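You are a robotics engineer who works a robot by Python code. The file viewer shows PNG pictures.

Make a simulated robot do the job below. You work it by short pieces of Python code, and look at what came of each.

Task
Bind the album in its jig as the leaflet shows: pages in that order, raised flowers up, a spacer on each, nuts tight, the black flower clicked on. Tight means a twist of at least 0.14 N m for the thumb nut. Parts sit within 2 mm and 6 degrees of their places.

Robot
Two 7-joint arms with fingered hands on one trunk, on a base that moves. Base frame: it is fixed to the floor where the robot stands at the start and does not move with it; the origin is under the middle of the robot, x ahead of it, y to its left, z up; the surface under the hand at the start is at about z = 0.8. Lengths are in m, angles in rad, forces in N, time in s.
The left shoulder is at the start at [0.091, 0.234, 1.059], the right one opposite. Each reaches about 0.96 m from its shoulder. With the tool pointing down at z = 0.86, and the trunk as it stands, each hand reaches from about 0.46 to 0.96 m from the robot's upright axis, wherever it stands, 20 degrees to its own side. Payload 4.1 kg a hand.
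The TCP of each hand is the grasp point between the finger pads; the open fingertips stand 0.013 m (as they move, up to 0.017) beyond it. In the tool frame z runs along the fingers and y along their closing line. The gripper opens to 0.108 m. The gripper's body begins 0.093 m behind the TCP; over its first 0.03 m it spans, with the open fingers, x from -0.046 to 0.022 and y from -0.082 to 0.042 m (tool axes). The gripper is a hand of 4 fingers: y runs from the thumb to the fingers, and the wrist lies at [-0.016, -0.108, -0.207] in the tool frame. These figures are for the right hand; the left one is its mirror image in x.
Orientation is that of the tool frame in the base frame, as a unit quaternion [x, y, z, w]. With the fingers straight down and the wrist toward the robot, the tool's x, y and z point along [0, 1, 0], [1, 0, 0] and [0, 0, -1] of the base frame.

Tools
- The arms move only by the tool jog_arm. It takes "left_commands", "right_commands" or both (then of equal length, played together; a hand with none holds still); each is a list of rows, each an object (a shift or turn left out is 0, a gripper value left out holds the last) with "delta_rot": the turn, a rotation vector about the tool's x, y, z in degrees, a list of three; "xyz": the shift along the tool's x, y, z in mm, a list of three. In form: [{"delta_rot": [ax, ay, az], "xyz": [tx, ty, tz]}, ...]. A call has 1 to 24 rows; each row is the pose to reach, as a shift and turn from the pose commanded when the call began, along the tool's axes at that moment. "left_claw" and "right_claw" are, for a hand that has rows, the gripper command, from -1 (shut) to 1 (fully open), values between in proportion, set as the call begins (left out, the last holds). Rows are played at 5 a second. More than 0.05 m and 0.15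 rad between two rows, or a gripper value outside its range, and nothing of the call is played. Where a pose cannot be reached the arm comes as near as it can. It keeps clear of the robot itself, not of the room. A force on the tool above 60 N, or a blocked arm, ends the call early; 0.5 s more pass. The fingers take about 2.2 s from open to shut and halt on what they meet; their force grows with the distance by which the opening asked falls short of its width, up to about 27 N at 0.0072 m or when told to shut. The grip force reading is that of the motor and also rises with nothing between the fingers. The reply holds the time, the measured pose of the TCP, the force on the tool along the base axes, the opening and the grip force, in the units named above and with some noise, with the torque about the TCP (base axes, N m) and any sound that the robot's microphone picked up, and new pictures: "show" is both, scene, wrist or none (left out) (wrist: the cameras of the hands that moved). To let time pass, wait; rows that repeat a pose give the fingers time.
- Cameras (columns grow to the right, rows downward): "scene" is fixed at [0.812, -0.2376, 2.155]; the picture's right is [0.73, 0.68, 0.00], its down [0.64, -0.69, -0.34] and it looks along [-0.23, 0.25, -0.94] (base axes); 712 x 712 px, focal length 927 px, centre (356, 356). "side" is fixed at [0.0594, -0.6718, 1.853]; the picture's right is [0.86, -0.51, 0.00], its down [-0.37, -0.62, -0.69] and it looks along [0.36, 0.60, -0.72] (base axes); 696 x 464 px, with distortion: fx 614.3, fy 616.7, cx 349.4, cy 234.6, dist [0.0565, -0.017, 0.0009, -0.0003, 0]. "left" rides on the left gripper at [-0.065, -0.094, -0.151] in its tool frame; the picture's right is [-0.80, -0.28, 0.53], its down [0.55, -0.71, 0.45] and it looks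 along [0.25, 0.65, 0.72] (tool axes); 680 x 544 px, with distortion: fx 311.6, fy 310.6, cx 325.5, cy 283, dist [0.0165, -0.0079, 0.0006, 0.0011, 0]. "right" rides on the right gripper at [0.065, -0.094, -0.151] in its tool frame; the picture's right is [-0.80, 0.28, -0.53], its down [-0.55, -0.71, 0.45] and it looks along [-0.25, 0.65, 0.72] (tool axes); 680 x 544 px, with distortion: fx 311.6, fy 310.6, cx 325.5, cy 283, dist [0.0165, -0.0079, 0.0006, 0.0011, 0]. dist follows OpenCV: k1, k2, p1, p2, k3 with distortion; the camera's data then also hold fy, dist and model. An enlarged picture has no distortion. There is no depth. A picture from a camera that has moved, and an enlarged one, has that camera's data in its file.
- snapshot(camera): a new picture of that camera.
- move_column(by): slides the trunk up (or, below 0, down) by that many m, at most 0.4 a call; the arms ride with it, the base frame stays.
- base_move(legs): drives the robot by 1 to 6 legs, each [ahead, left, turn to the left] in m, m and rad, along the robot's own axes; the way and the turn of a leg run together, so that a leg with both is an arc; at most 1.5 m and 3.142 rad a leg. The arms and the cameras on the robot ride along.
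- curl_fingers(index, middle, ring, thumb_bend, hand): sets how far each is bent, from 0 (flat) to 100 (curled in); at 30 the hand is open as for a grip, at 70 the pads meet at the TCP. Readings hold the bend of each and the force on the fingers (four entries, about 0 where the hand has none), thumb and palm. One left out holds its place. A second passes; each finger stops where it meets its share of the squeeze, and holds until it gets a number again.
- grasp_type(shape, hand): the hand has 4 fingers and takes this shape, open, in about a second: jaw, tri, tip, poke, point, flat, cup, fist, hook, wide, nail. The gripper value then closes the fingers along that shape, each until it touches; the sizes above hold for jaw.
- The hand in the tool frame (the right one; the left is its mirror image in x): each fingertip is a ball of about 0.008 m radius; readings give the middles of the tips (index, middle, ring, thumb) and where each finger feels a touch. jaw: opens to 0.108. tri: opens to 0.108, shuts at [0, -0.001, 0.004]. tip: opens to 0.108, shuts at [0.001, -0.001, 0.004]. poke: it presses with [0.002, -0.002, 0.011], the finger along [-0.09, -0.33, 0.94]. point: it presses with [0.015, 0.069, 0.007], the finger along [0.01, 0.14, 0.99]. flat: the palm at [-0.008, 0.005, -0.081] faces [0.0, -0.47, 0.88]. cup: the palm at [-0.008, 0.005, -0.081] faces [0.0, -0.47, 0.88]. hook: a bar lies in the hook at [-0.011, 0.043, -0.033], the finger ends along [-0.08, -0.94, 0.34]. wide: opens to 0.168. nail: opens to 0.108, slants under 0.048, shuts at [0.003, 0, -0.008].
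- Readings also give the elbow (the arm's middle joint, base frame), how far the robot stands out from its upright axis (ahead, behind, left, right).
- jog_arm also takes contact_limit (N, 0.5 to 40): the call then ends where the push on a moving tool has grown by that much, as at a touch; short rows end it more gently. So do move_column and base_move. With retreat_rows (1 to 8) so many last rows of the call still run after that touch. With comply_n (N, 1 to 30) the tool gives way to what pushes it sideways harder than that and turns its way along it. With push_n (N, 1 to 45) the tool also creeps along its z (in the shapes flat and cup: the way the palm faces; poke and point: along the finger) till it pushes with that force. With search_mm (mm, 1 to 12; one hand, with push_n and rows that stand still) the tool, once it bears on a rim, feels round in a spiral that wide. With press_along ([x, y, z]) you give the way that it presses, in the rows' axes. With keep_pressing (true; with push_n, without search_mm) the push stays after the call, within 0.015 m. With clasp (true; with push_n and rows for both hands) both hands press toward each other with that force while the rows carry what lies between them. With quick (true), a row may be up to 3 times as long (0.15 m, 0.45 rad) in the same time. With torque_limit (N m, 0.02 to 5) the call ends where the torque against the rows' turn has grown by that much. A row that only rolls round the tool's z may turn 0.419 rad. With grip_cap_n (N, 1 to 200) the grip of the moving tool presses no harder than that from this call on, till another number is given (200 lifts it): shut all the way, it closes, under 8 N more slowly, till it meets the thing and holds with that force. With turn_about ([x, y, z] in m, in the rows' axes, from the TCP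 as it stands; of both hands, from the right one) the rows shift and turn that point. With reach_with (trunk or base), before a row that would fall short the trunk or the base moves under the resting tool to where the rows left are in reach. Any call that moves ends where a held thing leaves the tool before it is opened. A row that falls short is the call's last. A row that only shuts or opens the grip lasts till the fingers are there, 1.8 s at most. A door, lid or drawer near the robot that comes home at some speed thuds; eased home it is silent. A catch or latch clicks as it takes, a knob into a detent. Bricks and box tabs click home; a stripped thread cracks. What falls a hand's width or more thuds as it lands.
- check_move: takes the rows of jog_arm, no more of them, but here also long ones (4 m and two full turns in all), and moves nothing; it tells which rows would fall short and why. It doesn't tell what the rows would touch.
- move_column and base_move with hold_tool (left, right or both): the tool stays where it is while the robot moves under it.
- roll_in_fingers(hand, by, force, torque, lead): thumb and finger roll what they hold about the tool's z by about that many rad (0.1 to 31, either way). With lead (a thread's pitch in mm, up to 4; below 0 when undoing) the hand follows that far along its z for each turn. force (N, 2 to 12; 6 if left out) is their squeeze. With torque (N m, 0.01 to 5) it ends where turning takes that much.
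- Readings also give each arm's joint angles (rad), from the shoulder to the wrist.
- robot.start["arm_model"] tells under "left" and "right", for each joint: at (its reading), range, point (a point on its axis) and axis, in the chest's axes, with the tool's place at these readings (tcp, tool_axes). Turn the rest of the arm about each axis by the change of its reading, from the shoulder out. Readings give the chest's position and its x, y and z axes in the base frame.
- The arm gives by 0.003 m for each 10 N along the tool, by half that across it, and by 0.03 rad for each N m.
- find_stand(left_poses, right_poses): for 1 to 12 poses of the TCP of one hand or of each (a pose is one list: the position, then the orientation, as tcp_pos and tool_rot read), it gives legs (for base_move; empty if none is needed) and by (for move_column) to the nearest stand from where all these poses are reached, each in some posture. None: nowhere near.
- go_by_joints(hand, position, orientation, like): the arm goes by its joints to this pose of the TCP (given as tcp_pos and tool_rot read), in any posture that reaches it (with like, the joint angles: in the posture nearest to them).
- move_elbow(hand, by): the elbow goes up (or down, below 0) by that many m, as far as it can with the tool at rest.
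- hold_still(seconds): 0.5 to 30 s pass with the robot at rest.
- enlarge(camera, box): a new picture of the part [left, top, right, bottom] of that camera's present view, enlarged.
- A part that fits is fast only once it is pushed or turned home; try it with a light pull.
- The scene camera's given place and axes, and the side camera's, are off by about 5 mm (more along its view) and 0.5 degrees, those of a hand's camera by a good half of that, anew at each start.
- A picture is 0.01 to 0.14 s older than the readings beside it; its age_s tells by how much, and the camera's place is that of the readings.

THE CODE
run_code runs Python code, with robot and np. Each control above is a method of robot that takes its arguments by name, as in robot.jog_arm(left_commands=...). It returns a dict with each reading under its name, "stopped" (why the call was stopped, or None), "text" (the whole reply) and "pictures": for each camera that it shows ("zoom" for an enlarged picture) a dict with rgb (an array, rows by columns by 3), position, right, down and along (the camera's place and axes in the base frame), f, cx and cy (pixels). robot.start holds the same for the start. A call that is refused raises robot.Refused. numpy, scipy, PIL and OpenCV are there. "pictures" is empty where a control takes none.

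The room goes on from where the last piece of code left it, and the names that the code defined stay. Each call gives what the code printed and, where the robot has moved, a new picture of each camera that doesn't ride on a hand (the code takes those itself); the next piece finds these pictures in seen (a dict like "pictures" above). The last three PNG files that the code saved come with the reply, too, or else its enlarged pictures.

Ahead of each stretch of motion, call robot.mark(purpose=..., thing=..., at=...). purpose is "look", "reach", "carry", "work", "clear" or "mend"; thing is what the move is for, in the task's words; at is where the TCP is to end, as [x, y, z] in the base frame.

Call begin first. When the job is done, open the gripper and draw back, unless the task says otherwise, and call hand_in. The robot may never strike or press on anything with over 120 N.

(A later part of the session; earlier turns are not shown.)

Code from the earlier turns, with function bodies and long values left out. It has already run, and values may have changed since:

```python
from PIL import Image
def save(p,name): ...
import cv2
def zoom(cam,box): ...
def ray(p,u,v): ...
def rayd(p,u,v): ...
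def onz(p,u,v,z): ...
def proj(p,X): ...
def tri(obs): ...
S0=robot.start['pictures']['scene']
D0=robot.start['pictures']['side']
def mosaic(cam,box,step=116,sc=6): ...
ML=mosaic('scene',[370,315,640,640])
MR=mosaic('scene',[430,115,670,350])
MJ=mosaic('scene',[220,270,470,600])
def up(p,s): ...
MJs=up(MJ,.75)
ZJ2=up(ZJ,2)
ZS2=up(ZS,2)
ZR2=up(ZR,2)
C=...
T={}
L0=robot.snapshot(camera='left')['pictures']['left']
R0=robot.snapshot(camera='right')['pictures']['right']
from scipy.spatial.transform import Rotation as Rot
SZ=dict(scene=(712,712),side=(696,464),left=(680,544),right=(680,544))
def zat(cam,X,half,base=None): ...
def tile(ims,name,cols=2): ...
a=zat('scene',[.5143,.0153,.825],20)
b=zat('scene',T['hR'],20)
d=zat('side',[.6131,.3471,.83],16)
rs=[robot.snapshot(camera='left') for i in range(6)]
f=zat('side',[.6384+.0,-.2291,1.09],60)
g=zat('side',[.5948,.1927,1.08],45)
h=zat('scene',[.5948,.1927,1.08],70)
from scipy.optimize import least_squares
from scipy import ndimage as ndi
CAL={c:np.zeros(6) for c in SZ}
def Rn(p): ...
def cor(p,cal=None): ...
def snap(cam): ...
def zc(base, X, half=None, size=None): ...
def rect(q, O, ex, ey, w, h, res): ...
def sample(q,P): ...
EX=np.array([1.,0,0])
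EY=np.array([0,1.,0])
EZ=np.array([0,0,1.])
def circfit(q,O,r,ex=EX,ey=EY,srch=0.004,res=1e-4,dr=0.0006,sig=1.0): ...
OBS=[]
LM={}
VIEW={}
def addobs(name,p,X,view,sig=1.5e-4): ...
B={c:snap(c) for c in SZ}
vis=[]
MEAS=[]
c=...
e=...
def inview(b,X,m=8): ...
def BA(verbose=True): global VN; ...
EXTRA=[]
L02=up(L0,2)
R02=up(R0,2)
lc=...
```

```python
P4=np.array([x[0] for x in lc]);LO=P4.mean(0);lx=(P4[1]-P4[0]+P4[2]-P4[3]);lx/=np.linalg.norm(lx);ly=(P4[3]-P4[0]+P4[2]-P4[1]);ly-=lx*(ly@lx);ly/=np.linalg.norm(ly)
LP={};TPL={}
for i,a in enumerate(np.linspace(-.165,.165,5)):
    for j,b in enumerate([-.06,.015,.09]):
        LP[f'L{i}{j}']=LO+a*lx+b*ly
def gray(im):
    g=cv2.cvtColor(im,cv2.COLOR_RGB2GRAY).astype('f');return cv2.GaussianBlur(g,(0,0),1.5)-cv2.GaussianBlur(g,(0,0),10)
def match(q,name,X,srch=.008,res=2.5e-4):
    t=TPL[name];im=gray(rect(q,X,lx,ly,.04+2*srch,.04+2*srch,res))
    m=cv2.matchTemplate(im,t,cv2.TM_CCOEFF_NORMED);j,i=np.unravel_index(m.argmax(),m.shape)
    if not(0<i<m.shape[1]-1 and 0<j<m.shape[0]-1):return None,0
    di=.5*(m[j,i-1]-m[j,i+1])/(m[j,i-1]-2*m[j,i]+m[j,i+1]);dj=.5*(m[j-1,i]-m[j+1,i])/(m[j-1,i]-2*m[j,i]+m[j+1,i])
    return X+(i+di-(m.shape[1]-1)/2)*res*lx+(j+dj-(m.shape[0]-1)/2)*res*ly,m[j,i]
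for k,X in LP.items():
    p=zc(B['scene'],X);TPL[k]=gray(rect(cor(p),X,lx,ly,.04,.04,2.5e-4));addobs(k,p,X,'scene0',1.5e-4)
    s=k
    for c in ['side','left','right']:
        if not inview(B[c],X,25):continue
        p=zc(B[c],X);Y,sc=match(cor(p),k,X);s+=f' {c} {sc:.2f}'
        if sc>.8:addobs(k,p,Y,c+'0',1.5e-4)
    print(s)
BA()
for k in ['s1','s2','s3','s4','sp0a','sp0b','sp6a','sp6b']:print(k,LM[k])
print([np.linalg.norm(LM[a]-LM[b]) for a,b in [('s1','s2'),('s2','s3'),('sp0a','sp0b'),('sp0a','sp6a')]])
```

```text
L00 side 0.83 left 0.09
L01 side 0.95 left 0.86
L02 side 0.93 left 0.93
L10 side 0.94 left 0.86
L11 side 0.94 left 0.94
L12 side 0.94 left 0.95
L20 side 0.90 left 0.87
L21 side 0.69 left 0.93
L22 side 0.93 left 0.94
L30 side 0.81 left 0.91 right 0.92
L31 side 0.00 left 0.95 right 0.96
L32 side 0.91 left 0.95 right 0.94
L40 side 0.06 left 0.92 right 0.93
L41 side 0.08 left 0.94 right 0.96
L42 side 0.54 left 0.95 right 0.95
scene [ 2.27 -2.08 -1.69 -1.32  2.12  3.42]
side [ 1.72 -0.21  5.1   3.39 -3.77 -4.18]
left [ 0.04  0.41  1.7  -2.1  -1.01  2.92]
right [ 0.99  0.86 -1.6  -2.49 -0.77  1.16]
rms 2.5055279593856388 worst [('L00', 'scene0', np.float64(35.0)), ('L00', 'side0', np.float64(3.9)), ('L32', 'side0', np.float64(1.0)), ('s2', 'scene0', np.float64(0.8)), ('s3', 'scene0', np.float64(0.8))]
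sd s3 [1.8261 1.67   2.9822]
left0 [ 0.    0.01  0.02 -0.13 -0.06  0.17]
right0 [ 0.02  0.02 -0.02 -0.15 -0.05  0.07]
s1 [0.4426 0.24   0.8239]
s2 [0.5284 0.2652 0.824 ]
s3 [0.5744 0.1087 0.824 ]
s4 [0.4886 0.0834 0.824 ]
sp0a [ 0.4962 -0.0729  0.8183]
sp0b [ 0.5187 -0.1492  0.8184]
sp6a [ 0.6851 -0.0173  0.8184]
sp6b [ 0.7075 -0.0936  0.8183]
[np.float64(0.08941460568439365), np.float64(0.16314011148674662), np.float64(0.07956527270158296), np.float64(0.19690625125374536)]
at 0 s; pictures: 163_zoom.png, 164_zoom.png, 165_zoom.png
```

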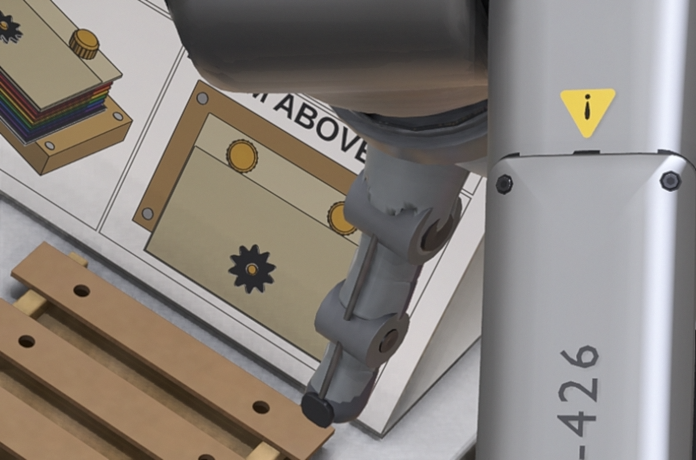

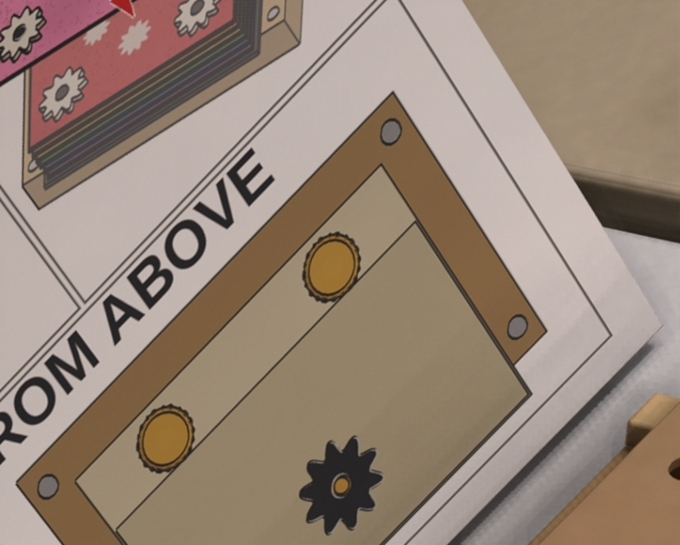

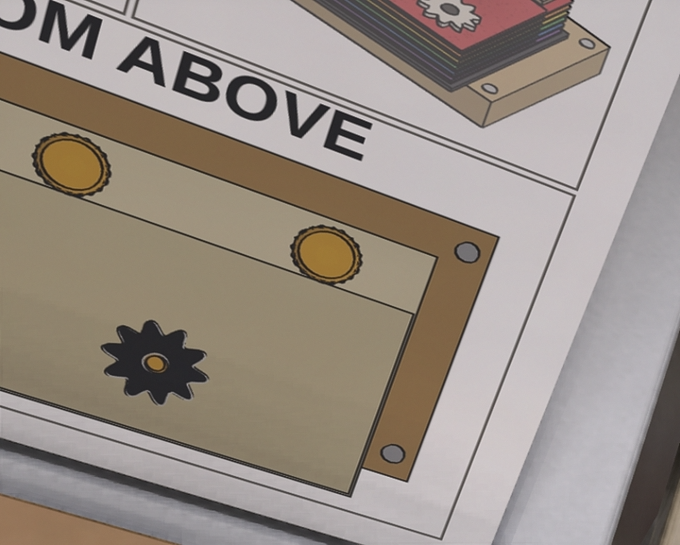

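```python
OBS[:]=[o for o in OBS if o[0]!='L00']
EXTRA=[lambda X:[(np.linalg.norm(X[f'sp{i}a']-X[f'sp{i}b'])-.08)/1e-4 for i in range(7)]]
BA()
def frame():
    global U,V,JC,YAW
    v=LM['s1']-LM['s4']+LM['s2']-LM['s3'];v[2]=0;V=v/np.linalg.norm(v);U=np.cross(V,EZ);YAW=np.degrees(np.arctan2(U[1],U[0]))
    JC=sum(LM[k] for k in['s1','s2','s3','s4'])/4
frame();print(YAW,JC)
def W(u,v,z):return np.array([JC[0],JC[1],0])+u*U+v*V+z*EZ
def uvz(X):
    d=np.asarray(X)-[JC[0],JC[1],0];return np.stack([d@U,d@V,d@EZ],-1)
for k in ['s1','s2','s3','s4','sp0a','sp0b','sp6a','sp6b']:print(k,LM[k],uvz(LM[k]))
for k,o in C.items():
    X,res=tri([(cor(p),u,v) for p,u,v in o]);T[k]=X;print(k,uvz(X),np.round(res,4))
lc=[tri([(cor(S0),628,325),(cor(D0),393,92)]),tri([(cor(S0),500,632),(cor(D0),558,173)]),tri([(cor(S0),377,596),(cor(L02),1222,345),(cor(R02),352,588)]),tri([(cor(ZJ2),832,30),(cor(L02),738,831)])]
for x in lc:print('leaf',uvz(x[0]))
print('edge',uvz(onz(cor(MJs),300,510,.8)),uvz(onz(cor(MJs),560,60,.8)),'robot',uvz([0,0,0]))
print('nut2',uvz(onz(cor(ZR2),1384,476,.811)),'nut1',uvz(onz(cor(ZR2),1297,420,.811)))
im=rect(cor(S0),W(.08,.02,.81),-V,-U,.9,.45,.0005);Image.fromarray(im).save('a.png')
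```

```text
scene [ 1.97 -2.28 -7.17 -1.76  3.03  3.22]
side [ 1.79  0.56  0.09  3.44 -3.79 -4.11]
left [-0.46  1.06  2.54 -1.65 -1.52  2.97]
right [ 1.38  0.97 -0.7  -2.34 -0.67  1.24]
rms 0.20684025090993616 worst [('L32', 'side0', np.float64(1.1)), ('s3', 'scene0', np.float64(0.8)), ('s4', 'scene0', np.float64(0.7)), ('s2', 'scene0', np.float64(0.7)), ('L32', 'left0', np.float64(0.5))]
sd s3 [1.773  1.5074 1.802 ]
left0 [-0.01  0.02  0.02 -0.1  -0.09  0.17]
right0 [ 0.03  0.02 -0.01 -0.14 -0.04  0.08]
16.376072979555516 [0.509  0.1757 0.8212]
s1 [0.4428 0.2417 0.8212] [-0.045   0.082   0.8212]
s2 [0.529  0.2671 0.8212] [0.045  0.082  0.8212]
s3 [0.5753 0.1097 0.8212] [ 0.045  -0.082   0.8212]
s4 [0.489  0.0843 0.8212] [-0.045  -0.082   0.8212]
sp0a [ 0.4966 -0.0729  0.8156] [-0.082  -0.235   0.8156]
sp0b [ 0.5192 -0.1497  0.8156] [-0.0819 -0.315   0.8156]
sp6a [ 0.6866 -0.0171  0.8156] [ 0.1161 -0.235   0.8156]
sp6b [ 0.7092 -0.0938  0.8156] [ 0.1161 -0.315   0.8156]
s1 [-0.045   0.0822  0.8201] [0.0003 0.0003]
s2 [0.045  0.0822 0.8203] [0. 0.]
s3 [ 0.0449 -0.0816  0.8197] [0.0002 0.0002]
s4 [-0.0451 -0.0815  0.8188] [0.0004 0.0004]
j1 [-0.0544  0.0904  0.8185] [0.0003 0.0003]
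j2 [0.0549 0.0899 0.82  ] [0.0001 0.0001]
j3 [ 0.055  -0.0895  0.8185] [0.0001 0.0001]
j4 [-0.0547 -0.0897  0.8182] [0.0001 0.0001]
j4b [-0.0549 -0.0895  0.7986] [0.0003 0.0003]
j3b [ 0.0551 -0.0894  0.7995] [0.0005 0.0005]
hL [0.0251 0.0402 0.82  ] [0.0001 0.0001]
hR [ 0.025  -0.0397  0.8193] [0.0002 0.0002]
postRtop [-0.0361 -0.1506  0.8487] [0.0005 0.0005]
flower [ 0.0793 -0.1592  0.8084] [0.0003 0.0003]
sp0a [-0.0822 -0.2349  0.8136] [0.0002 0.0002]
sp0b [-0.0821 -0.3148  0.8126] [0.0002 0.0002]
sp6a [ 0.1161 -0.2348  0.8153] [0.0001 0.0001]
sp6b [ 0.1163 -0.315   0.8143] [0.0001 0.0001]
sp0c1 [-0.0917 -0.21    0.8128] [0.0002 0.0002]
sp0c2 [-0.0718 -0.2099  0.813 ] [0.0003 0.0003]
sp0c3 [-0.0722 -0.3396  0.8116] [0.0007 0.0007]
sp0c4 [-0.0914 -0.3397  0.813 ] [0.0004 0.0004]
postLtop [0.1544 0.1439 0.8487] [0.0007 0.0007]
nut1 [0.2839 0.1882 0.8097] [0.0001 0.0001]
beigeTL [-0.0244  0.35    0.9158] [0.0005 0.0005]
greenTL [0.0121 0.3478 0.9106] [0.0001 0.0001]
redTL [0.0461 0.3488 0.91  ] [0.0004 0.0004]
purpTL [0.0801 0.3497 0.91  ] [0.0003 0.0003]
yelTL [0.114  0.3509 0.9103] [0.0001 0.0001]
pinkTR [0.1523 0.2116 0.91  ] [0. 0.]
blueTR [0.1859 0.2122 0.9104] [0.0002 0.0002]
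orTR [0.2194 0.2127 0.9111] [0.0002 0.0002]
redTR [0.0501 0.2089 0.9089] [0.0005 0.0005]
yelBR [0.1127 0.2111 0.8064] [0.0004 0.0004]
pinkBR [0.1467 0.212  0.8064] [0.0004 0.0004]
blueBR [0.1809 0.2131 0.8062] [0.0005 0.0005]
orBR [0.215  0.2138 0.8063] [0.0007 0.0007]
blkBR [0.2488 0.2114 0.8071] [0.0003 0.0003]
leaf [0.2931 0.0721 1.0644]
leaf [ 0.2953 -0.3487  1.0641]
leaf [ 0.1448 -0.3489  0.8029]
leaf [0.1411 0.0675 0.8073]
edge [-0.118  -0.1216  0.8   ] [-0.1133  0.0698  0.8   ] robot [-0.5379 -0.025   0.    ]
nut2 [0.28   0.1438 0.811 ] nut1 [0.2819 0.1863 0.811 ]
at 0 s; pictures: a.png
```

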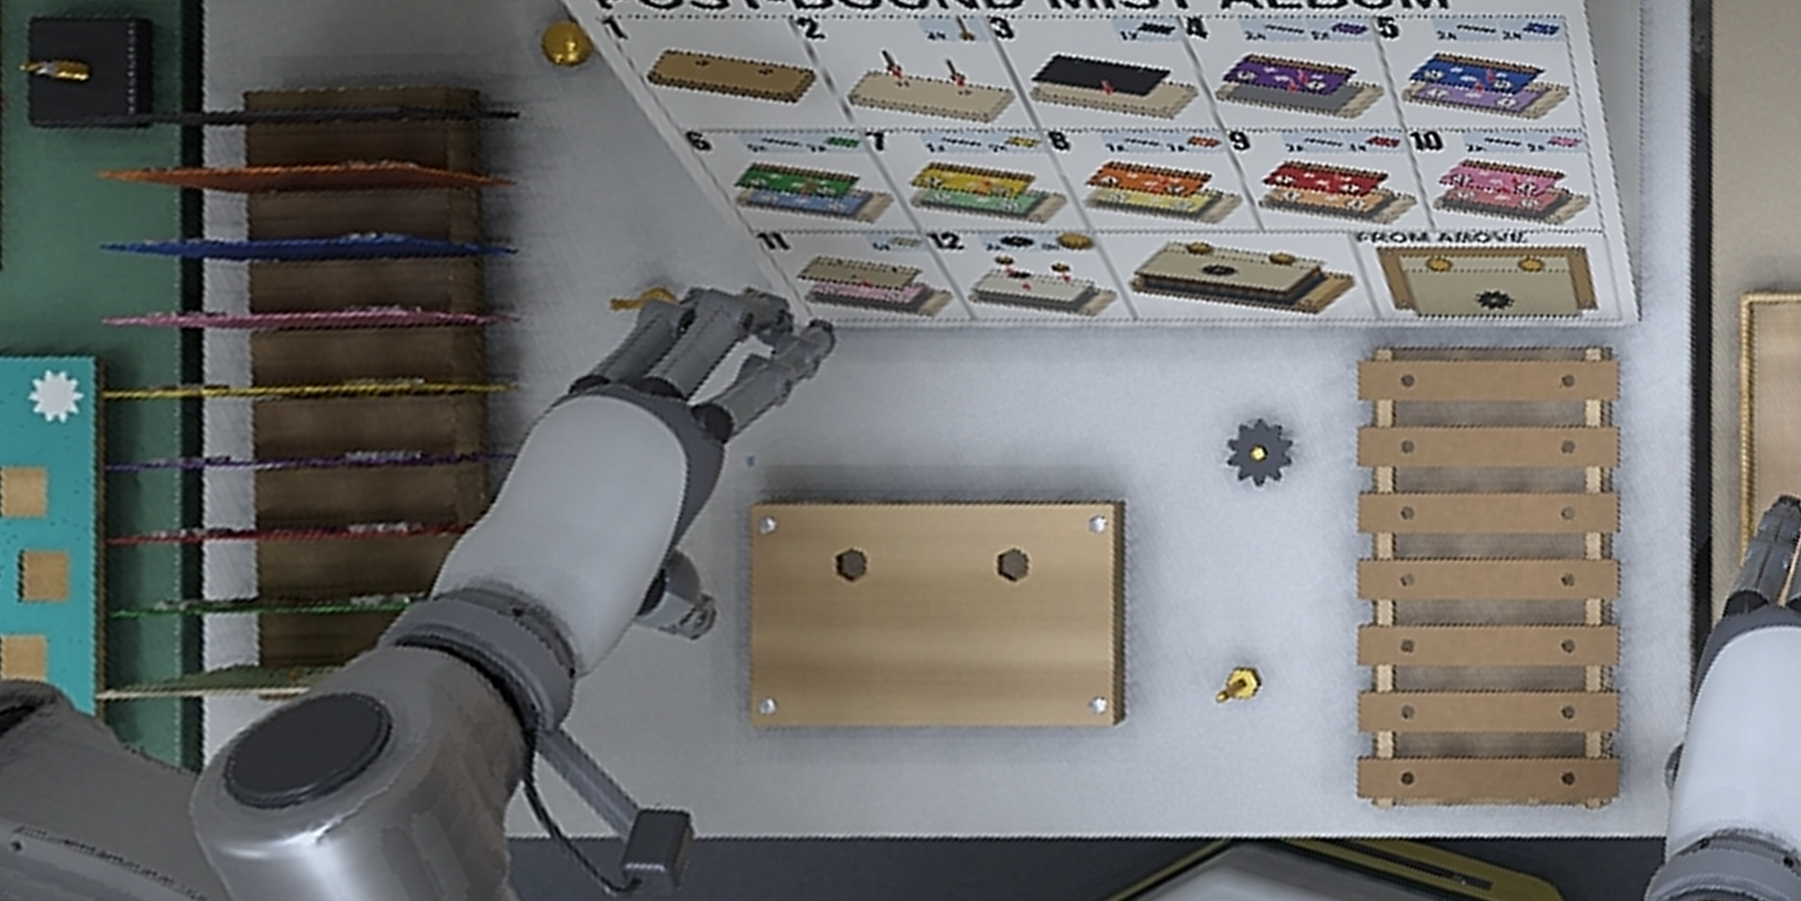

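```python
print('back edge',uvz(onz(cor(MR),1202,1400,.8)),uvz(onz(cor(MR),1436,830,.8)))
AM=robot.start['arm_model'];ST=dict(robot.start)
def fk(h,q,st=None,full=False):
    st=st or ST;m=AM[h];R=np.eye(3);t=np.zeros(3);pts=[]
    for i in range(7):
        p=np.array(m['point'][i]);a=np.array(m['axis'][i]);a/=np.linalg.norm(a)
        pts.append(R@p+t)
        Ri=Rot.from_rotvec(a*(q[i]-m['at'][i])).as_matrix();t=R@(p-Ri@p)+t;R=R@Ri
    Cc=np.array(st['chest axes']).T;c=np.array(st['chest position'])
    P=c+Cc@(R@np.array(m['tcp'])+t);Rt=Cc@R@np.array(m['tool_axes']).T
    if full:return P,Rt,c+np.array(pts)@Cc.T
    return P,Rt
for h in('left','right'):print(fk(h,ST[h+'_joint angles'],full=True))
def Rt(yaw=0,pitch=0,roll=0):
    # tool down, wrist to robot in table axes; pitch swings z toward +U; roll about tool y; yaw about vertical
    R0=np.stack([V,U,-EZ],1)
    return Rot.from_rotvec(EZ*np.radians(yaw)).as_matrix()@R0@Rot.from_euler('XY',[-pitch,roll],degrees=True).as_matrix()
print(uvz(W(0,0,0)+Rt(0,78)[:,2]))
def cur(h):return np.array(ST[h+'_tcp_pos']),Rot.from_quat(ST[h+'_tool_rot']).as_matrix()
def row(P0,R0,P,R):return dict(xyz=[float(x) for x in R0.T@(P-P0)*1e3],delta_rot=[float(x) for x in np.degrees(Rot.from_matrix(R0.T@R).as_rotvec())])
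def chk(h,poses):
    P0,R0=cur(h);r=robot.check_move(**{h+'_commands':[row(P0,R0,P,R) for P,R in poses]});return r
r=chk('left',[(W(.154,.144,.9),Rt()),(W(.154,.144,.84),Rt()),(W(.025,.04,.86),Rt()),(W(.25,.28,.96),Rt()),(W(.25,.28,.905),Rt()),(W(.25,.28,1.03),Rt()),(W(.05,.12,1.0),Rt(0,40)),(W(-.062,0,.9),Rt(0,78)),(W(-.062,0,.845),Rt(0,78)),(W(-.09,0,.845),Rt(0,78))])
print(r)
r=chk('right',[(W(-.036,-.15,.9),Rt()),(W(-.036,-.15,.84),Rt()),(W(.025,-.04,.86),Rt()),(W(-.082,-.275,.82),Rt()),(W(.116,-.275,.82),Rt()),(W(.025,0,.83),Rt())]);print(r)
```

```text
back edge [0.3389 0.1682 0.8   ] [0.338  0.3523 0.8   ]
(array([0.5912, 0.1946, 1.0518]), array([[-0.0009,  1.    ,  0.0049],
       [ 1.    ,  0.0009,  0.0006],
       [ 0.0006,  0.0049, -1.    ]]), array([[0.0705, 0.1672, 1.0437],
       [0.0916, 0.236 , 1.0593],
       [0.1714, 0.3184, 1.0639],
       [0.377 , 0.4912, 1.0898],
       [0.4146, 0.3997, 1.1385],
       [0.4819, 0.2106, 1.2582],
       [0.5152, 0.2107, 1.2146]]))
(array([ 0.6345, -0.228 ,  1.0651]), array([[-0.0004,  1.    ,  0.0028],
       [ 1.    ,  0.0004, -0.0003],
       [-0.0003,  0.0028, -1.    ]]), array([[ 0.0705, -0.1641,  1.0436],
       [ 0.0921, -0.2322,  1.0615],
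       [ 0.1678, -0.3172,  1.0768],
       [ 0.3631, -0.496 ,  1.1287],
       [ 0.4417, -0.4453,  1.1869],
       [ 0.5257, -0.2442,  1.2717],
       [ 0.5589, -0.2443,  1.228 ]]))
[ 0.9781  0.     -0.2079]
{'stopped': None, 'text': 'left hand would fall short: row 3, 7, 8, 9, 10 (row 3: joint 4, 6 at its end (1 is at the shoulder); short by 0.006 m and 0.0 rad; another posture of the arm reaches the last pose; with reach_with the robot looks for a place from which the rows are in reach)\nleft fingertips at the last pose, as now bent (base frame): [[0.44, 0.147, 0.905], [0.435, 0.165, 0.906], [0.426, 0.181, 0.907], [0.41, 0.154, 0.786]]', 'left hand would fall short': 'row 3, 7, 8, 9, 10 (row 3: joint 4, 6 at its end (1 is at the shoulder); short by 0.006 m and 0.0 rad; another posture of the arm reaches the last pose; with reach_with the robot looks for a place from which the rows are in reach)', 'left fingertips at the last pose, as now bent (base frame)': [[0.44, 0.147, 0.905], [0.435, 0.165, 0.906], [0.426, 0.181, 0.907], [0.41, 0.154, 0.786]], 'pictures': {}}
{'stopped': None, 'text': 'every row is in reach\nright fingertips at the last pose, as now bent (base frame): [[0.588, 0.208, 0.827], [0.595, 0.19, 0.827], [0.6, 0.173, 0.831], [0.476, 0.158, 0.829]]', 'every row is in reach': '', 'right fingertips at the last pose, as now bent (base frame)': [[0.588, 0.208, 0.827], [0.595, 0.19, 0.827], [0.6, 0.173, 0.831], [0.476, 0.158, 0.829]], 'pictures': {}}
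at 0 s; pictures: scene, side
```

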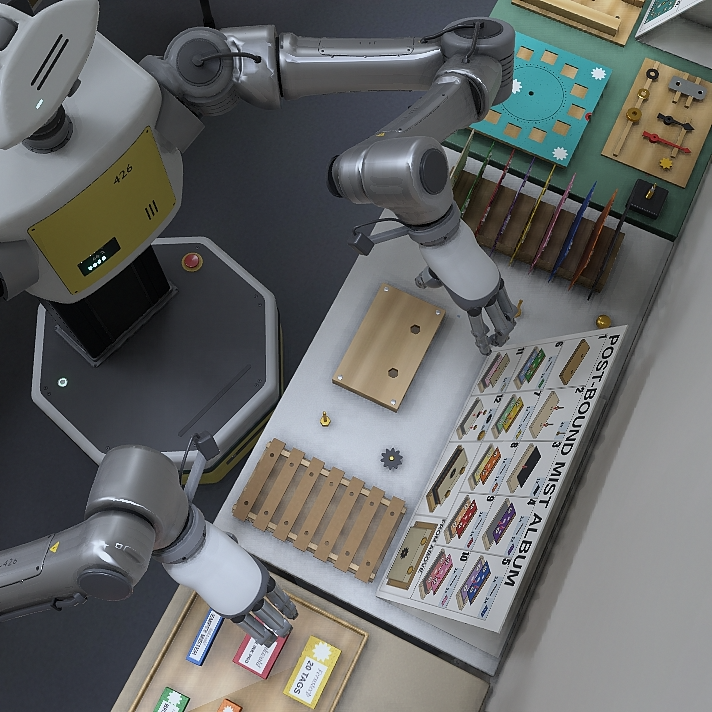

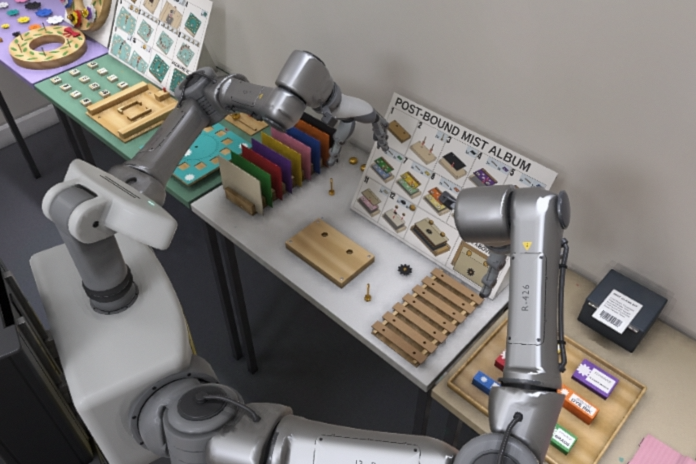

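```python
def skew(a):return np.array([[0,-a[2],a[1]],[a[2],0,-a[0]],[-a[1],a[0],0]])
PRE={}
for h in AM:
    m=AM[h];ax=np.array(m['axis']);ax/=np.linalg.norm(ax,axis=1)[:,None]
    PRE[h]=(np.array(m['point']),ax,[skew(a) for a in ax],[skew(a)@skew(a) for a in ax],np.array(m['at']),np.array(m['range']),np.array(m['tcp']),np.array(m['tool_axes']).T)
def fkc(h,q):
    pt,ax,K,K2,at,rg,tcp,ta=PRE[h];R=np.eye(3);t=np.zeros(3);ps=np.zeros((7,3));As=np.zeros((7,3))
    for i in range(7):
        ps[i]=R@pt[i]+t;As[i]=R@ax[i];d=q[i]-at[i];Ri=np.eye(3)+np.sin(d)*K[i]+(1-np.cos(d))*K2[i];t=R@(pt[i]-Ri@pt[i])+t;R=R@Ri
    P=R@tcp+t;return P,R@ta,ps,As
def ik(h,P,R,q,c,Cc,n=40,ns=0.15):
    P=Cc.T@(P-c);R=Cc.T@R;rg=PRE[h][5];q=np.array(q,float)
    for it in range(n):
        p,r,ps,As=fkc(h,q);E=R@r.T
        e=np.r_[P-p,.3*cv2.Rodrigues(E)[0].ravel()];J=np.vstack([np.cross(As,p-ps).T,.3*As.T])
        Jp=J.T@np.linalg.inv(J@J.T+1e-5*np.eye(6));dq=Jp@e
        if it<n-5:
            g=np.exp(-(q-rg[:,0])/.2)-np.exp(-(rg[:,1]-q)/.2);g=(np.eye(7)-Jp@J)@g;dq+=ns*g/(np.linalg.norm(g)+.05)*(1-it/n)
        s=np.abs(dq).max()
        if s>.3:dq*=.3/s
        q=np.clip(q+dq,rg[:,0],rg[:,1])
    p,r,ps,As=fkc(h,q);err=np.linalg.norm(P-p)+.3*np.linalg.norm(cv2.Rodrigues(R@r.T)[0])
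    mg=np.minimum(q-rg[:,0],rg[:,1]-q)
    return q,err,mg.min(),mg.argmin()+1,c+ps@Cc.T
def stand(u,v,hd,dz):
    Cc=Rot.from_rotvec(EZ*np.radians(YAW+hd)).as_matrix();return W(u,v,1.0433+dz),Cc
LPOS=[('postL',W(.154,.144,.84),Rt()),('pockL',W(.025,.04,.86),Rt()),('nut',W(.28,.187,.81),Rt()),('blk',W(.25,.28,.905),Rt()),('blkup',W(.25,.28,1.02),Rt()),('bei',W(-.02,.28,.905),Rt()),('beiup',W(-.02,.28,1.02),Rt()),('mid',W(-.03,.14,1.0),Rt(0,40)),('ab',W(-.062,0,.9),Rt(0,80)),('pl',W(-.062,0,.845),Rt(0,78)),('out',W(-.09,0,.845),Rt(0,78))]
RPOS=[('postR',W(-.036,-.15,.84),Rt()),('sp0',W(-.082,-.275,.82),Rt()),('sp6',W(.116,-.275,.82),Rt()),('jig',W(.025,0,.83),Rt()),('jigup',W(.025,0,.9),Rt())]
def ev(s,h,POS,pr=False):
    c,Cc=stand(*s);q=np.array(ST[h+'_joint angles']);out=[]
    for n,P,R in POS:
        q,err,mg,j,ps=ik(h,P,R,q,c,Cc);out.append(mg if err<1e-3 else -err*10)
        if pr:print(n,np.round(q,2),round(err,4),round(mg,2),j,'elbow',np.round(uvz(ps[3]),2),'wrist',np.round(uvz(ps[5]),2))
    return np.array(out)
import time;t0=time.time()
ev((-.533,-.025,-16.4,0),'left',LPOS,True);print(time.time()-t0)
res=[]
for u in(-.54,-.62,-.70):
  for v in(-.025,.08):
    for hd in(-16.4,0):
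      for dz in(-.1,0,.12,.24):
        a=ev((u,v,hd,dz),'left',LPOS);b=ev((u,v,hd,dz),'right',RPOS);res.append((min(a.min(),b.min()),(u,v,hd,dz),np.round(a,2),np.round(b,2)))
for r in sorted(res,key=lambda r:-r[0])[:20]:print(r[1:])
```

```text
postL [ 0.96  1.39 -1.05  2.19  0.85 -1.31  1.43] 0.0 0.32 4 elbow [-0.12  0.46  1.05] wrist [0.05 0.16 1.05]
pockL [ 1.57  1.3  -1.69  2.51  0.85 -1.44  2.01] 0.0325 0.0 4 elbow [-0.08  0.39  1.15] wrist [-0.07  0.06  1.07]
nut [ 1.29  1.32 -1.52  1.73  0.97 -0.91  1.27] 0.0 0.78 4 elbow [-0.09  0.42  1.09] wrist [0.17 0.2  1.02]
blk [ 1.31  1.57 -1.38  1.82  1.2  -0.97  1.02] 0.0 0.69 4 elbow [-0.15  0.47  1.14] wrist [0.14 0.3  1.11]
blkup [ 1.53  1.58 -1.35  1.74  1.39 -1.17  0.86] 0.0 0.78 4 elbow [-0.15  0.46  1.17] wrist [0.14 0.3  1.23]
bei [ 0.96  2.23 -1.22  2.51  0.95 -0.84  1.44] 0.1324 0.0 4 elbow [-0.37  0.52  1.23] wrist [-0.1   0.34  1.13]
beiup [ 1.22  2.24 -0.94  2.51  1.54 -1.11  1.14] 0.0465 0.0 4 elbow [-0.39  0.52  1.22] wrist [-0.12  0.31  1.24]
mid [ 1.11  2.29 -1.41  2.51  0.01 -1.48  2.  ] 0.5744 0.0 4 elbow [-0.4   0.52  1.22] wrist [-0.14  0.32  1.14]
ab [ 0.06  0.46 -0.94  2.28 -1.64 -1.27  1.34] 0.0 0.24 4 elbow [-0.32  0.32  0.69] wrist [-0.28  0.02  0.83]
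pl [-0.1   0.42 -0.85  2.17 -1.75 -1.16  1.52] 0.0 0.35 4 elbow [-0.38  0.32  0.68] wrist [-0.29  0.02  0.78]
out [-0.14  0.41 -0.9   2.2  -1.81 -1.18  1.51] 0.0 0.32 4 elbow [-0.4   0.32  0.68] wrist [-0.31  0.02  0.78]
0.3155343532562256
((-0.62, -0.025, -16.4, 0.24), array([0.95, 0.53, 0.81, 1.21, 1.12, 0.33, 0.16, 0.2 , 0.72, 0.67, 0.65]), array([0.46, 0.32, 0.43, 0.41, 0.48]))
((-0.62, -0.025, 0, 0.12), array([0.91, 0.55, 0.54, 1.02, 1.03, 0.3 , 0.25, 0.12, 0.77, 0.74, 0.75]), array([0.54, 0.42, 0.81, 0.72, 0.84]))
((-0.62, 0.08, 0, -0.1), array([0.79, 0.63, 0.71, 0.91, 0.58, 0.27, 0.44, 0.07, 0.41, 0.52, 0.5 ]), array([0.55, 0.48, 0.31, 0.83, 0.82]))
((-0.54, -0.025, 0, 0.24), array([0.89, 0.52, 0.93, 1.16, 1.01, 0.25, 0.07, 0.17, 0.71, 0.66, 0.65]), array([0.22, 0.09, 0.44, 0.48, 0.58]))
((-0.62, 0.08, 0, 0), array([0.81, 0.61, 0.7 , 1.01, 0.88, 0.22, 0.29, 0.05, 0.58, 0.54, 0.53]), array([0.51, 0.45, 0.4 , 0.8 , 0.81]))
((-0.54, 0.08, 0, 0.24), array([0.87, 0.6 , 0.77, 1.13, 0.99, 0.22, 0.03, 0.3 , 0.49, 0.45, 0.46]), array([0.18, 0.29, 0.61, 0.34, 0.46]))
((-0.7, -0.025, -16.4, 0), array([0.85, 0.49, 0.53, 0.84, 0.6 , 0.33, 0.41, 0.03, 0.53, 0.63, 0.57]), array([0.92, 0.88, 0.07, 0.51, 0.55]))
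((-0.62, 0.08, -16.4, 0.12), array([0.79, 0.44, 1.05, 1.06, 0.96, 0.08, 0.03, 0.09, 0.66, 0.65, 0.64]), array([0.63, 0.66, 0.2 , 0.76, 0.83]))
((-0.62, 0.08, -16.4, 0.24), array([0.93, 0.63, 0.76, 1.21, 1.07, 0.26, 0.09, 0.29, 0.61, 0.57, 0.56]), array([ 0.44,  0.44, -0.03,  0.61,  0.69]))
((-0.62, -0.025, 0, -0.1), array([ 0.79,  0.47,  0.82,  0.92,  0.34,  0.3 ,  0.47, -0.08,  0.37,  0.44,  0.38]), array([0.58, 0.39, 0.58, 0.84, 0.79]))
((-0.62, -0.025, 0, 0), array([ 0.83,  0.46,  0.81,  1.04,  0.89,  0.24,  0.32, -0.15,  0.54,  0.64,  0.58]), array([0.54, 0.36, 0.7 , 0.89, 0.86]))
((-0.62, 0.08, 0, 0.12), array([ 0.88,  0.7 , -0.22,  1.  ,  1.01,  0.27,  0.22,  0.23,  0.55,  0.52,  0.52]), array([0.54, 0.51, 0.49, 0.65, 0.77]))
((-0.54, 0.08, 0, 0.12), array([ 0.75,  0.45,  0.96,  0.98,  0.93,  0.03, -0.27,  0.07,  0.53,  0.52,  0.53]), array([0.29, 0.29, 0.68, 0.54, 0.54]))
((-0.62, -0.025, -16.4, 0.12), array([ 0.73,  0.32,  1.14,  1.11,  1.01,  0.15,  0.11, -0.33,  0.66,  0.79,  0.75]), array([0.63, 0.54, 0.54, 0.53, 0.59]))
((-0.54, -0.025, 0, 0.12), array([ 0.68,  0.3 ,  1.04,  1.  ,  0.97,  0.07, -0.02, -0.49,  0.67,  0.76,  0.76]), array([0.33, 0.17, 0.64, 0.65, 0.71]))
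((-0.62, -0.025, 0, 0.24), array([ 1.  ,  0.75, -0.66,  0.81,  1.01,  0.46,  0.3 ,  0.34,  0.7 ,  0.66,  0.67]), array([0.33, 0.21, 0.74, 0.57, 0.65]))
((-0.7, 0.08, -16.4, 0), array([0.81, 0.62, 0.39, 0.94, 0.76, 0.28, 0.35, 0.08, 0.65, 0.71, 0.69]), array([ 0.74,  0.59, -0.78,  0.75,  0.71]))
((-0.7, 0.08, 0, -0.1), array([ 0.83,  0.79, -0.97, -0.53, -0.8 ,  0.54,  0.71,  0.31,  0.57,  0.58,  0.56]), array([0.75, 0.54, 0.08, 0.89, 0.8 ]))
((-0.7, -0.025, 0, -0.1), array([ 0.83,  0.77, -0.98, -0.68, -0.96,  0.57,  0.74,  0.24,  0.56,  0.63,  0.56]), array([0.81, 0.66, 0.33, 0.88, 0.83]))
((-0.62, 0.08, -16.4, -0.1), array([ 0.68,  0.37,  0.98,  0.87,  0.75,  0.08,  0.26, -1.04,  0.  ,  0.47,  0.43]), array([0.79, 0.62, 0.16, 0.93, 0.85]))
at 0 s; pictures: none, as the robot has not moved
```

```python
from scipy.spatial.transform import Slerp
def dense(wps,dp=.03,da=.12):
    out=[wps[0]]
    for (P0,R0),(P1,R1) in zip(wps[:-1],wps[1:]):
        rv=Rot.from_matrix(R0.T@R1).as_rotvec();n=int(max(1,np.ceil(np.linalg.norm(P1-P0)/dp),np.ceil(np.linalg.norm(rv)/da)))
        for i in range(1,n+1):out.append((P0+(P1-P0)*i/n,R0@Rot.from_rotvec(rv*i/n).as_matrix()))
    return out
def evp(s,h,wps,pr=False):
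    c,Cc=stand(*s);q=np.array(ST[h+'_joint angles']);mn=9;
    P0,R0=wps[0];q=ik(h,P0,R0,q,c,Cc,n=60)[0]
    for P,R in dense(wps,.05,.15):
        q0=q;q,err,mg,j,ps=ik(h,P,R,q,c,Cc,n=12,ns=.04);m=mg if err<1e-3 else -err*10;mn=min(mn,m)
        if pr:print(np.round(uvz(P),2),np.round(q,2),round(m,2),j,'dq',round(abs(q-q0).max(),2),'elbow',np.round(uvz(ps[3]),2))
    return mn
def ppath(u):return [(W(u,.28,.905),Rt()),(W(u,.28,.945),Rt()),(W(u*.7+.02,.16,1.0),Rt(0,5)),(W(.03,.05,.97),Rt(0,40)),(W(-.062,0,.9),Rt(0,80)),(W(-.062,0,.845),Rt(0,78)),(W(-.09,0,.845),Rt(0,78))]
res=[]
for u in(-.58,-.62,-.66):
  for v in(-.06,-.025,.02):
    for hd in(-16.4,-8,0):
      for dz in(.06,.14,.22):
        s=(u,v,hd,dz);a=[evp(s,'left',ppath(.25)),evp(s,'left',ppath(-.024)),evp(s,'left',[(W(.28,.187,.81),Rt()),(W(.28,.187,.9),Rt()),(W(.025,.04,.9),Rt()),(W(.025,-.04,.86),Rt())]),evp(s,'right',[(W(.116,-.275,.82),Rt()),(W(-.082,-.275,.82),Rt()),(W(-.082,-.275,.88),Rt()),(W(.025,0,.9),Rt()),(W(.025,0,.83),Rt()),(W(-.03,0,.87),Rt())])]
        res.append((min(a),s,np.round(a,2)))
for r in sorted(res,key=lambda r:-r[0])[:15]:print(r[1:])
evp(sorted(res,key=lambda r:-r[0])[0][1],'left',ppath(.08),True)
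```

```text
((-0.66, 0.02, -8, 0.06), array([0.27, 0.25, 0.53, 0.37]))
((-0.62, 0.02, -8, 0.22), array([0.47, 0.24, 0.52, 0.3 ]))
((-0.66, -0.025, -8, 0.06), array([0.32, 0.23, 0.48, 0.49]))
((-0.62, -0.025, -8, 0.22), array([0.48, 0.23, 0.52, 0.28]))
((-0.62, -0.06, -8, 0.22), array([0.45, 0.23, 0.49, 0.28]))
((-0.66, -0.06, -8, 0.06), array([0.29, 0.22, 0.45, 0.57]))
((-0.62, -0.025, 0, 0.06), array([0.3 , 0.21, 0.47, 0.36]))
((-0.62, -0.06, 0, 0.06), array([0.27, 0.2 , 0.44, 0.35]))
((-0.58, 0.02, 0, 0.22), array([0.45, 0.21, 0.57, 0.19]))
((-0.66, -0.025, -16.4, 0.14), array([0.33, 0.18, 0.43, 0.27]))
((-0.66, -0.06, -16.4, 0.14), array([0.3 , 0.18, 0.4 , 0.35]))
((-0.58, -0.025, 0, 0.22), array([0.48, 0.21, 0.52, 0.17]))
((-0.58, -0.06, 0, 0.22), array([0.45, 0.21, 0.48, 0.16]))
((-0.62, 0.02, -8, 0.14), array([0.33, 0.16, 0.47, 0.47]))
((-0.62, -0.025, -8, 0.14), array([0.32, 0.16, 0.42, 0.44]))
[0.08 0.28 0.9 ] [ 1.09  1.27 -1.12  1.89  0.95 -1.15  1.14] 0.62 4 dq 0.01 elbow [-0.28  0.52  1.11]
[0.08 0.28 0.94] [ 1.16  1.3  -1.11  1.9   1.03 -1.19  1.11] 0.62 4 dq 0.08 elbow [-0.28  0.52  1.13]
[0.08 0.24 0.96] [ 1.22  1.25 -1.12  1.93  0.99 -1.25  1.19] 0.58 4 dq 0.08 elbow [-0.27  0.51  1.14]
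[0.08 0.2  0.98] [ 1.28  1.19 -1.15  1.95  0.97 -1.31  1.26] 0.56 4 dq 0.07 elbow [-0.25  0.49  1.14]
[0.08 0.16 1.  ] [ 1.35  1.13 -1.18  1.95  0.95 -1.36  1.33] 0.56 4 dq 0.07 elbow [-0.23  0.46  1.15]
[0.07 0.14 0.99] [ 1.34  1.11 -1.23  2.05  0.76 -1.36  1.47] 0.47 4 dq 0.19 elbow [-0.23  0.46  1.14]
[0.06 0.12 0.99] [ 1.32  1.08 -1.29  2.11  0.56 -1.4   1.59] 0.4 4 dq 0.2 elbow [-0.22  0.45  1.13]
[0.05 0.09 0.98] [ 1.3   1.03 -1.36  2.15  0.37 -1.46  1.69] 0.36 4 dq 0.2 elbow [-0.21  0.44  1.12]
[0.04 0.07 0.98] [ 1.28  0.97 -1.42  2.17  0.18 -1.54  1.77] 0.35 4 dq 0.19 elbow [-0.21  0.42  1.1 ]
[0.03 0.05 0.97] [ 1.25  0.89 -1.47  2.15 -0.01 -1.62  1.81] 0.36 4 dq 0.19 elbow [-0.2   0.4   1.08]
[0.01 0.04 0.96] [ 1.17  0.82 -1.51  2.14 -0.25 -1.71  1.82] 0.3 6 dq 0.24 elbow [-0.2   0.39  1.04]
[-0.01  0.03  0.94] [ 1.07  0.75 -1.53  2.09 -0.49 -1.76  1.8 ] 0.25 6 dq 0.25 elbow [-0.2   0.38  1.  ]
[-0.03  0.02  0.93] [ 0.97  0.68 -1.53  2.01 -0.74 -1.78  1.77] 0.23 6 dq 0.24 elbow [-0.22  0.37  0.95]
[-0.04  0.01  0.91] [ 0.87  0.61 -1.51  1.91 -0.97 -1.76  1.76] 0.24 6 dq 0.23 elbow [-0.24  0.36  0.91]
[-0.06 -0.    0.9 ] [ 0.78  0.55 -1.48  1.8  -1.19 -1.73  1.77] 0.27 6 dq 0.22 elbow [-0.26  0.34  0.87]
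[-0.06 -0.    0.87] [ 0.69  0.52 -1.41  1.74 -1.25 -1.66  1.79] 0.35 6 dq 0.09 elbow [-0.29  0.35  0.85]
[-0.06 -0.    0.84] [ 0.61  0.49 -1.35  1.68 -1.31 -1.59  1.82] 0.42 6 dq 0.08 elbow [-0.31  0.34  0.83]
[-0.09  0.    0.84] [ 0.52  0.47 -1.31  1.73 -1.39 -1.56  1.76] 0.45 6 dq 0.08 elbow [-0.34  0.35  0.8 ]
at 0 s; pictures: none, as the robot has not moved
```

```python
LOG=[]
def upd(r,pr=True,hands=None):
    for k,v in r.items():
        if k not in('pictures','text'):ST[k]=v
    LOG.append({k:v for k,v in r.items() if k!='pictures'})
    known=set(robot.start.keys())
    if pr:
        print('t',r.get('t'),'stopped:',r.get('stopped'),{k:v for k,v in r.items() if k not in known})
        for h in hands or('left','right'):
            if h+'_tcp_pos' not in r:continue
            P,R=cur(h);e=Rot.from_matrix(Rt().T@R).as_euler('ZXY',degrees=True)
            print(' ',h,uvz(P),'ypr',np.round([-e[0],-e[1],e[2]],2),'F',np.round([np.array(r[h+'_contact_force'])@a for a in(U,V,EZ)],1),'M',np.round([np.array(r[h+'_moment'])@a for a in(U,V,EZ)],2),'gap',r[h+'_finger_gap'],'grip',r[h+'_finger_force'],'ff',r[h+'_finger forces'],'q',np.round(r[h+'_joint angles'],2))
    return r
robot.mark(purpose='reach',thing='stand for the jig and the posts',at=[0.48,0.25,1.05])
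r=upd(robot.base_move(legs=[[-0.088,-0.019,0.147]]))
r=upd(robot.move_column(by=0.2,hold_tool='both'))
print(r['text'])
```

```text
t 1.8 stopped: None {}
  left [-0.0113  0.0835  1.0489] ypr [-7.94 -0.16  0.01] F [ 0.7  0.1 -0.5] M [ 0.03 -0.01  0.01] gap 0.1075 grip 0.0 ff [0.0, 0.0, 0.0, 0.0, 0.0, 0.0] q [ 1.32  1.07 -0.68  2.21  1.25 -1.82  1.27]
  right [-0.0252 -0.3412  1.0614] ypr [-7.86 -0.24  0.1 ] F [ 1.4 -0.1 -0.4] M [ 0.   -0.02  0.01] gap 0.1077 grip 0.1 ff [0.0, 0.0, 0.0, 0.1, 0.1, 0.1] q [ 1.43  1.14 -0.73  1.66 -1.86  1.65 -2.39]
t 5.4 stopped: None {}
  left [-0.0118  0.0831  1.0489] ypr [-7.94 -0.07  0.09] F [-0.3 -0.  -0.4] M [-0.   -0.01 -0.01] gap 0.1075 grip 0.1 ff [0.1, 0.0, 0.0, 0.1, 0.0, 0.0] q [ 0.95  1.03 -0.9   2.31  0.79 -1.6   1.33]
  right [-0.026  -0.3416  1.0603] ypr [-7.86 -0.07  0.09] F [-0.4 -0.2  0.5] M [0.01 0.03 0.  ] gap 0.1077 grip 0.1 ff [0.0, 0.0, 0.0, 0.0, 0.0, 0.0] q [ 1.1   1.13 -0.82  1.85 -2.1   1.38 -2.23]
t: 5.4
left_tcp_pos: [0.4743, 0.2521, 1.0489]
left_tool_rot: [0.653, 0.757, 0.0, -0.001]
left_contact_force: [-0.3, -0.1, -0.4]
left_moment: [0.0, -0.01, -0.01]
left_finger_gap: 0.1075
left_finger_force: 0.1
left_shape: jaw
left_bend: [30.0, 30.0, 30.0, 30.0]
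left_finger forces: [0.1, 0.0, 0.0, 0.1, 0.0, 0.0]
left_fingertips: [[-0.0089, 0.0612, 0.0037], [0.0103, 0.0618, 0.0035], [0.0281, 0.0627, -0.0004], [0.0066, -0.0618, 0.0015]]
left_joint angles: [0.951, 1.028, -0.895, 2.314, 0.789, -1.602, 1.333]
left_elbow: [0.1793, 0.5283, 1.1684]
right_tcp_pos: [0.5804, -0.1594, 1.0603]
right_tool_rot: [0.653, 0.758, 0.0, -0.001]
right_contact_force: [-0.3, -0.3, 0.5]
right_moment: [0.0, 0.03, 0.0]
right_finger_gap: 0.1077
right_finger_force: 0.1
right_shape: jaw
right_bend: [30.0, 30.0, 30.0, 30.0]
right_finger forces: [0.0, 0.0, 0.0, 0.0, 0.0, 0.0]
right_fingertips: [[0.0094, 0.0614, 0.0038], [-0.0099, 0.0616, 0.0041], [-0.0283, 0.0618, 0.0], [-0.0069, -0.0613, 0.0018]]
right_joint angles: [1.1, 1.131, -0.822, 1.847, -2.096, 1.379, -2.234]
right_elbow: [0.332, -0.4942, 1.2301]
trunk travel left (down, up): [-0.75, 0.19]
robot x, y, heading: [-0.0805, -0.0251, 0.148]
stands out: [0.721, 0.289, 0.584, 0.6]
chest position: [-0.081, -0.0254, 1.2412]
chest axes: [[0.9893, 0.146, -0.0043], [-0.146, 0.9893, 0.0002], [0.0043, 0.0004, 1.0]]
at 5 s; pictures: scene, side
```

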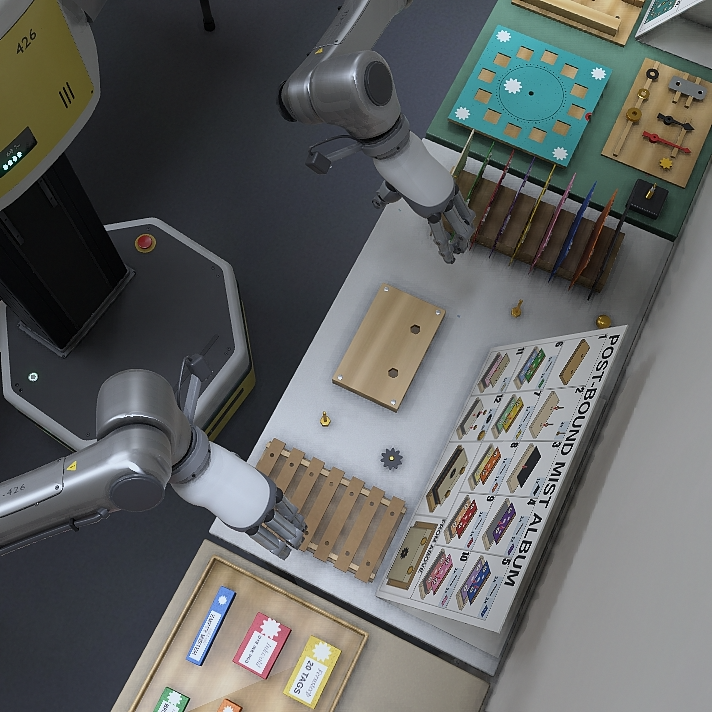

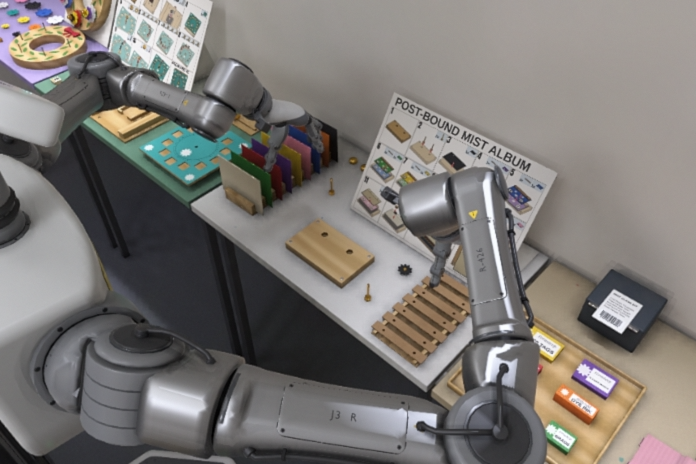

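```python
NV=[0];GONE=set(['L00'])
def look(cam,srch=.003,pr=True,only=None):
    b=snap(cam);B[cam]=b;NV[0]+=1;view=f'{cam}{NV[0]}';got=[]
    for k,X in list(LM.items()):
        if k in GONE or not inview(b,X,14 if k[0]!='L' else 25):continue
        if only and not k.startswith(only):continue
        if k[0]=='L':
            if k not in TPL:continue
            p=zc(b,X);Y,sc=match(cor(p),k,X,srch=srch+.001)
            if Y is not None and sc>.88:addobs(k,p,Y,view,1.5e-4);got.append(k)
        elif k[:2]=='sp' or k in('s1','s2','s3','s4'):
            r0=.0031 if k[1]=='p' else .00375
            p=zc(b,X);Y,r,e,v=circfit(cor(p),X,r0,srch=srch)
            if abs(r-r0)<1.5e-4 and e<(4e-5 if k[1]=='p' else 9e-5):addobs(k,p,Y,view,1e-4 if k[1]=='p' else 2e-4);got.append(k)
    if pr:print(view,got)
    return view
look('left');look('right');BA();frame();print(YAW,JC)
def edgefit(pics,model,x0,px=(8,4,2.5),show=None,pri=None):
    # model(x,q)-> points Nx3, tangents Nx3 ; fit to the strongest nearby picture edges
    x=np.array(x0,float);G=[]
    for q in pics:
        g=ndi.gaussian_filter(np.sqrt(q['rgb'].astype('f')+4)*16,(1,1,0));G.append((np.gradient(g,axis=1),np.gradient(g,axis=0)))
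    for w in px:
        tg=[]
        for q,(gx,gy) in zip(pics,G):
            P,Tn=model(x,q);a=proj(q,P);t=proj(q,P+1e-4*Tn)-a;t/=np.linalg.norm(t,axis=1)[:,None]+1e-12;n=np.stack([-t[:,1],t[:,0]],1)
            s=np.linspace(-w,w,33);xs=a[:,0,None]+s*n[:,0,None];ys=a[:,1,None]+s*n[:,1,None]
            v=np.sqrt(sum((ndi.map_coordinates(gx[...,k],[ys,xs],order=1)*n[:,0,None]+ndi.map_coordinates(gy[...,k],[ys,xs],order=1)*n[:,1,None])**2 for k in range(3)))
            v2=v*np.exp(-(s/w)**2*.5);k=v2.argmax(1);vm=v[np.arange(len(k)),k]
            wt=np.clip(v-.75*vm[:,None],0,None)*(abs(s[None]-s[k][:,None])<2);off=(wt@s)/(wt.sum(1)+1e-9)
            tg.append((a+n*off[:,None],n,np.clip(vm/6,0,1)*(vm>1.5)))
        def f(y):
            r=[((proj(q,model(y,q)[0])-a)*n).sum(1)*wt for q,(a,n,wt) in zip(pics,tg)]
            if pri is not None:r.append((y-np.array(x0))/np.array(pri))
            return np.concatenate(r)
        s=least_squares(f,x,loss='cauchy',f_scale=max(.6,w/6),x_scale='jac');x=s.x
    if show is not None:
        for q in pics:
            a=proj(q,model(x,q)[0]);show.append(crop(q,a))
    return x,np.median(abs(s.fun))
def crop(q,a,S=480,m=25,col=(0,255,0)):
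    c=(a.min(0)+a.max(0))/2;h=(a.max(0)-a.min(0)).max()/2+m;k=S/(2*h)
    M=np.array([[k,0,S/2-k*c[0]],[0,k,S/2-k*c[1]]]);im=cv2.warpAffine(q['rgb'],M,(S,S),flags=cv2.INTER_CUBIC)
    for p in a:
        p=M@[*p,1];cv2.circle(im,(int(p[0]*16),int(p[1]*16)),14,col,-1,cv2.LINE_AA,4)
    return im
def hexpts(c,yaw,af,R=None,sides=range(6),n=7):
    P=[];Tn=[];R=np.stack([U,V,EZ],1) if R is None else R
    for k in sides:
        a=np.radians(yaw+60*k);nn=R@[np.cos(a),np.sin(a),0];t=R@[-np.sin(a),np.cos(a),0]
        for s in np.linspace(-.22,.22,n):P.append(c+nn*af/2+t*s*af);Tn.append(t)
    return np.array(P),np.array(Tn)
vis=[]
for nm,v0 in(('L',.04),('R',-.04)):
    pics=[cor(zc(B[c],W(.025,v0,.82))) for c in('scene','side','left')]
    for q in pics:vis.append(crop(q,proj(q,hexpts(W(.025,v0,JC[2]-.0008),0,.0146)[0])))
for X in(T['postLtop'],T['postRtop']):
    for c in('scene','side','left' if X[1]>.2 else 'right'):
        q=cor(zc(B[c],X-[0,0,.03]));im=rect(q,np.array([X[0],X[1],.808]),-V,-U,.03,.03,.03/480);vis.append(im[:480,:480])
tile(vis,'a.png',3)
```

```text
left1 ['s1', 's2', 's3', 's4', 'sp4a', 'sp5a', 'sp6a', 'sp6b', 'L01', 'L02', 'L10', 'L11', 'L12', 'L21', 'L22', 'L31', 'L32', 'L42']
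right2 ['sp0a', 'sp0b', 'sp1a', 'sp1b', 'sp2a', 'sp2b', 'sp3a', 'sp3b', 'sp4a', 'sp4b', 'sp5a', 'sp5b', 'sp6a', 'sp6b', 'L11', 'L12', 'L20', 'L21', 'L22', 'L30', 'L31', 'L32', 'L40', 'L41', 'L42']
scene [ 3.79 -0.5  -7.51 -0.9   2.79  2.29]
side [ 4.28 -0.07  0.96  3.79 -4.81 -4.39]
left [-1.43 -0.07  4.03 -4.13 -2.52  2.38]
right [ 0.64  0.58  0.62 -0.78 -2.27  1.39]
rms 0.28560636720041355 worst [('L32', 'side0', np.float64(1.2)), ('sp0b', 'right2', np.float64(1.1)), ('sp0b', 'right0', np.float64(1.0)), ('s2', 'scene0', np.float64(0.9)), ('s4', 'scene0', np.float64(0.9))]
sd s3 [1.6339 1.3815 1.8141]
left0 [ 0.06 -0.18 -0.43  1.1   0.46  0.67]
right0 [ 0.98 -0.34 -0.22  0.34  0.78  0.68]
left1 [-0.09  0.18  0.5  -1.48 -0.63 -0.51]
right2 [-0.89  0.36  0.23 -0.39 -0.95 -0.58]
16.42962760465221 [0.5105 0.1762 0.8216]
at 5 s; pictures: a.png
```

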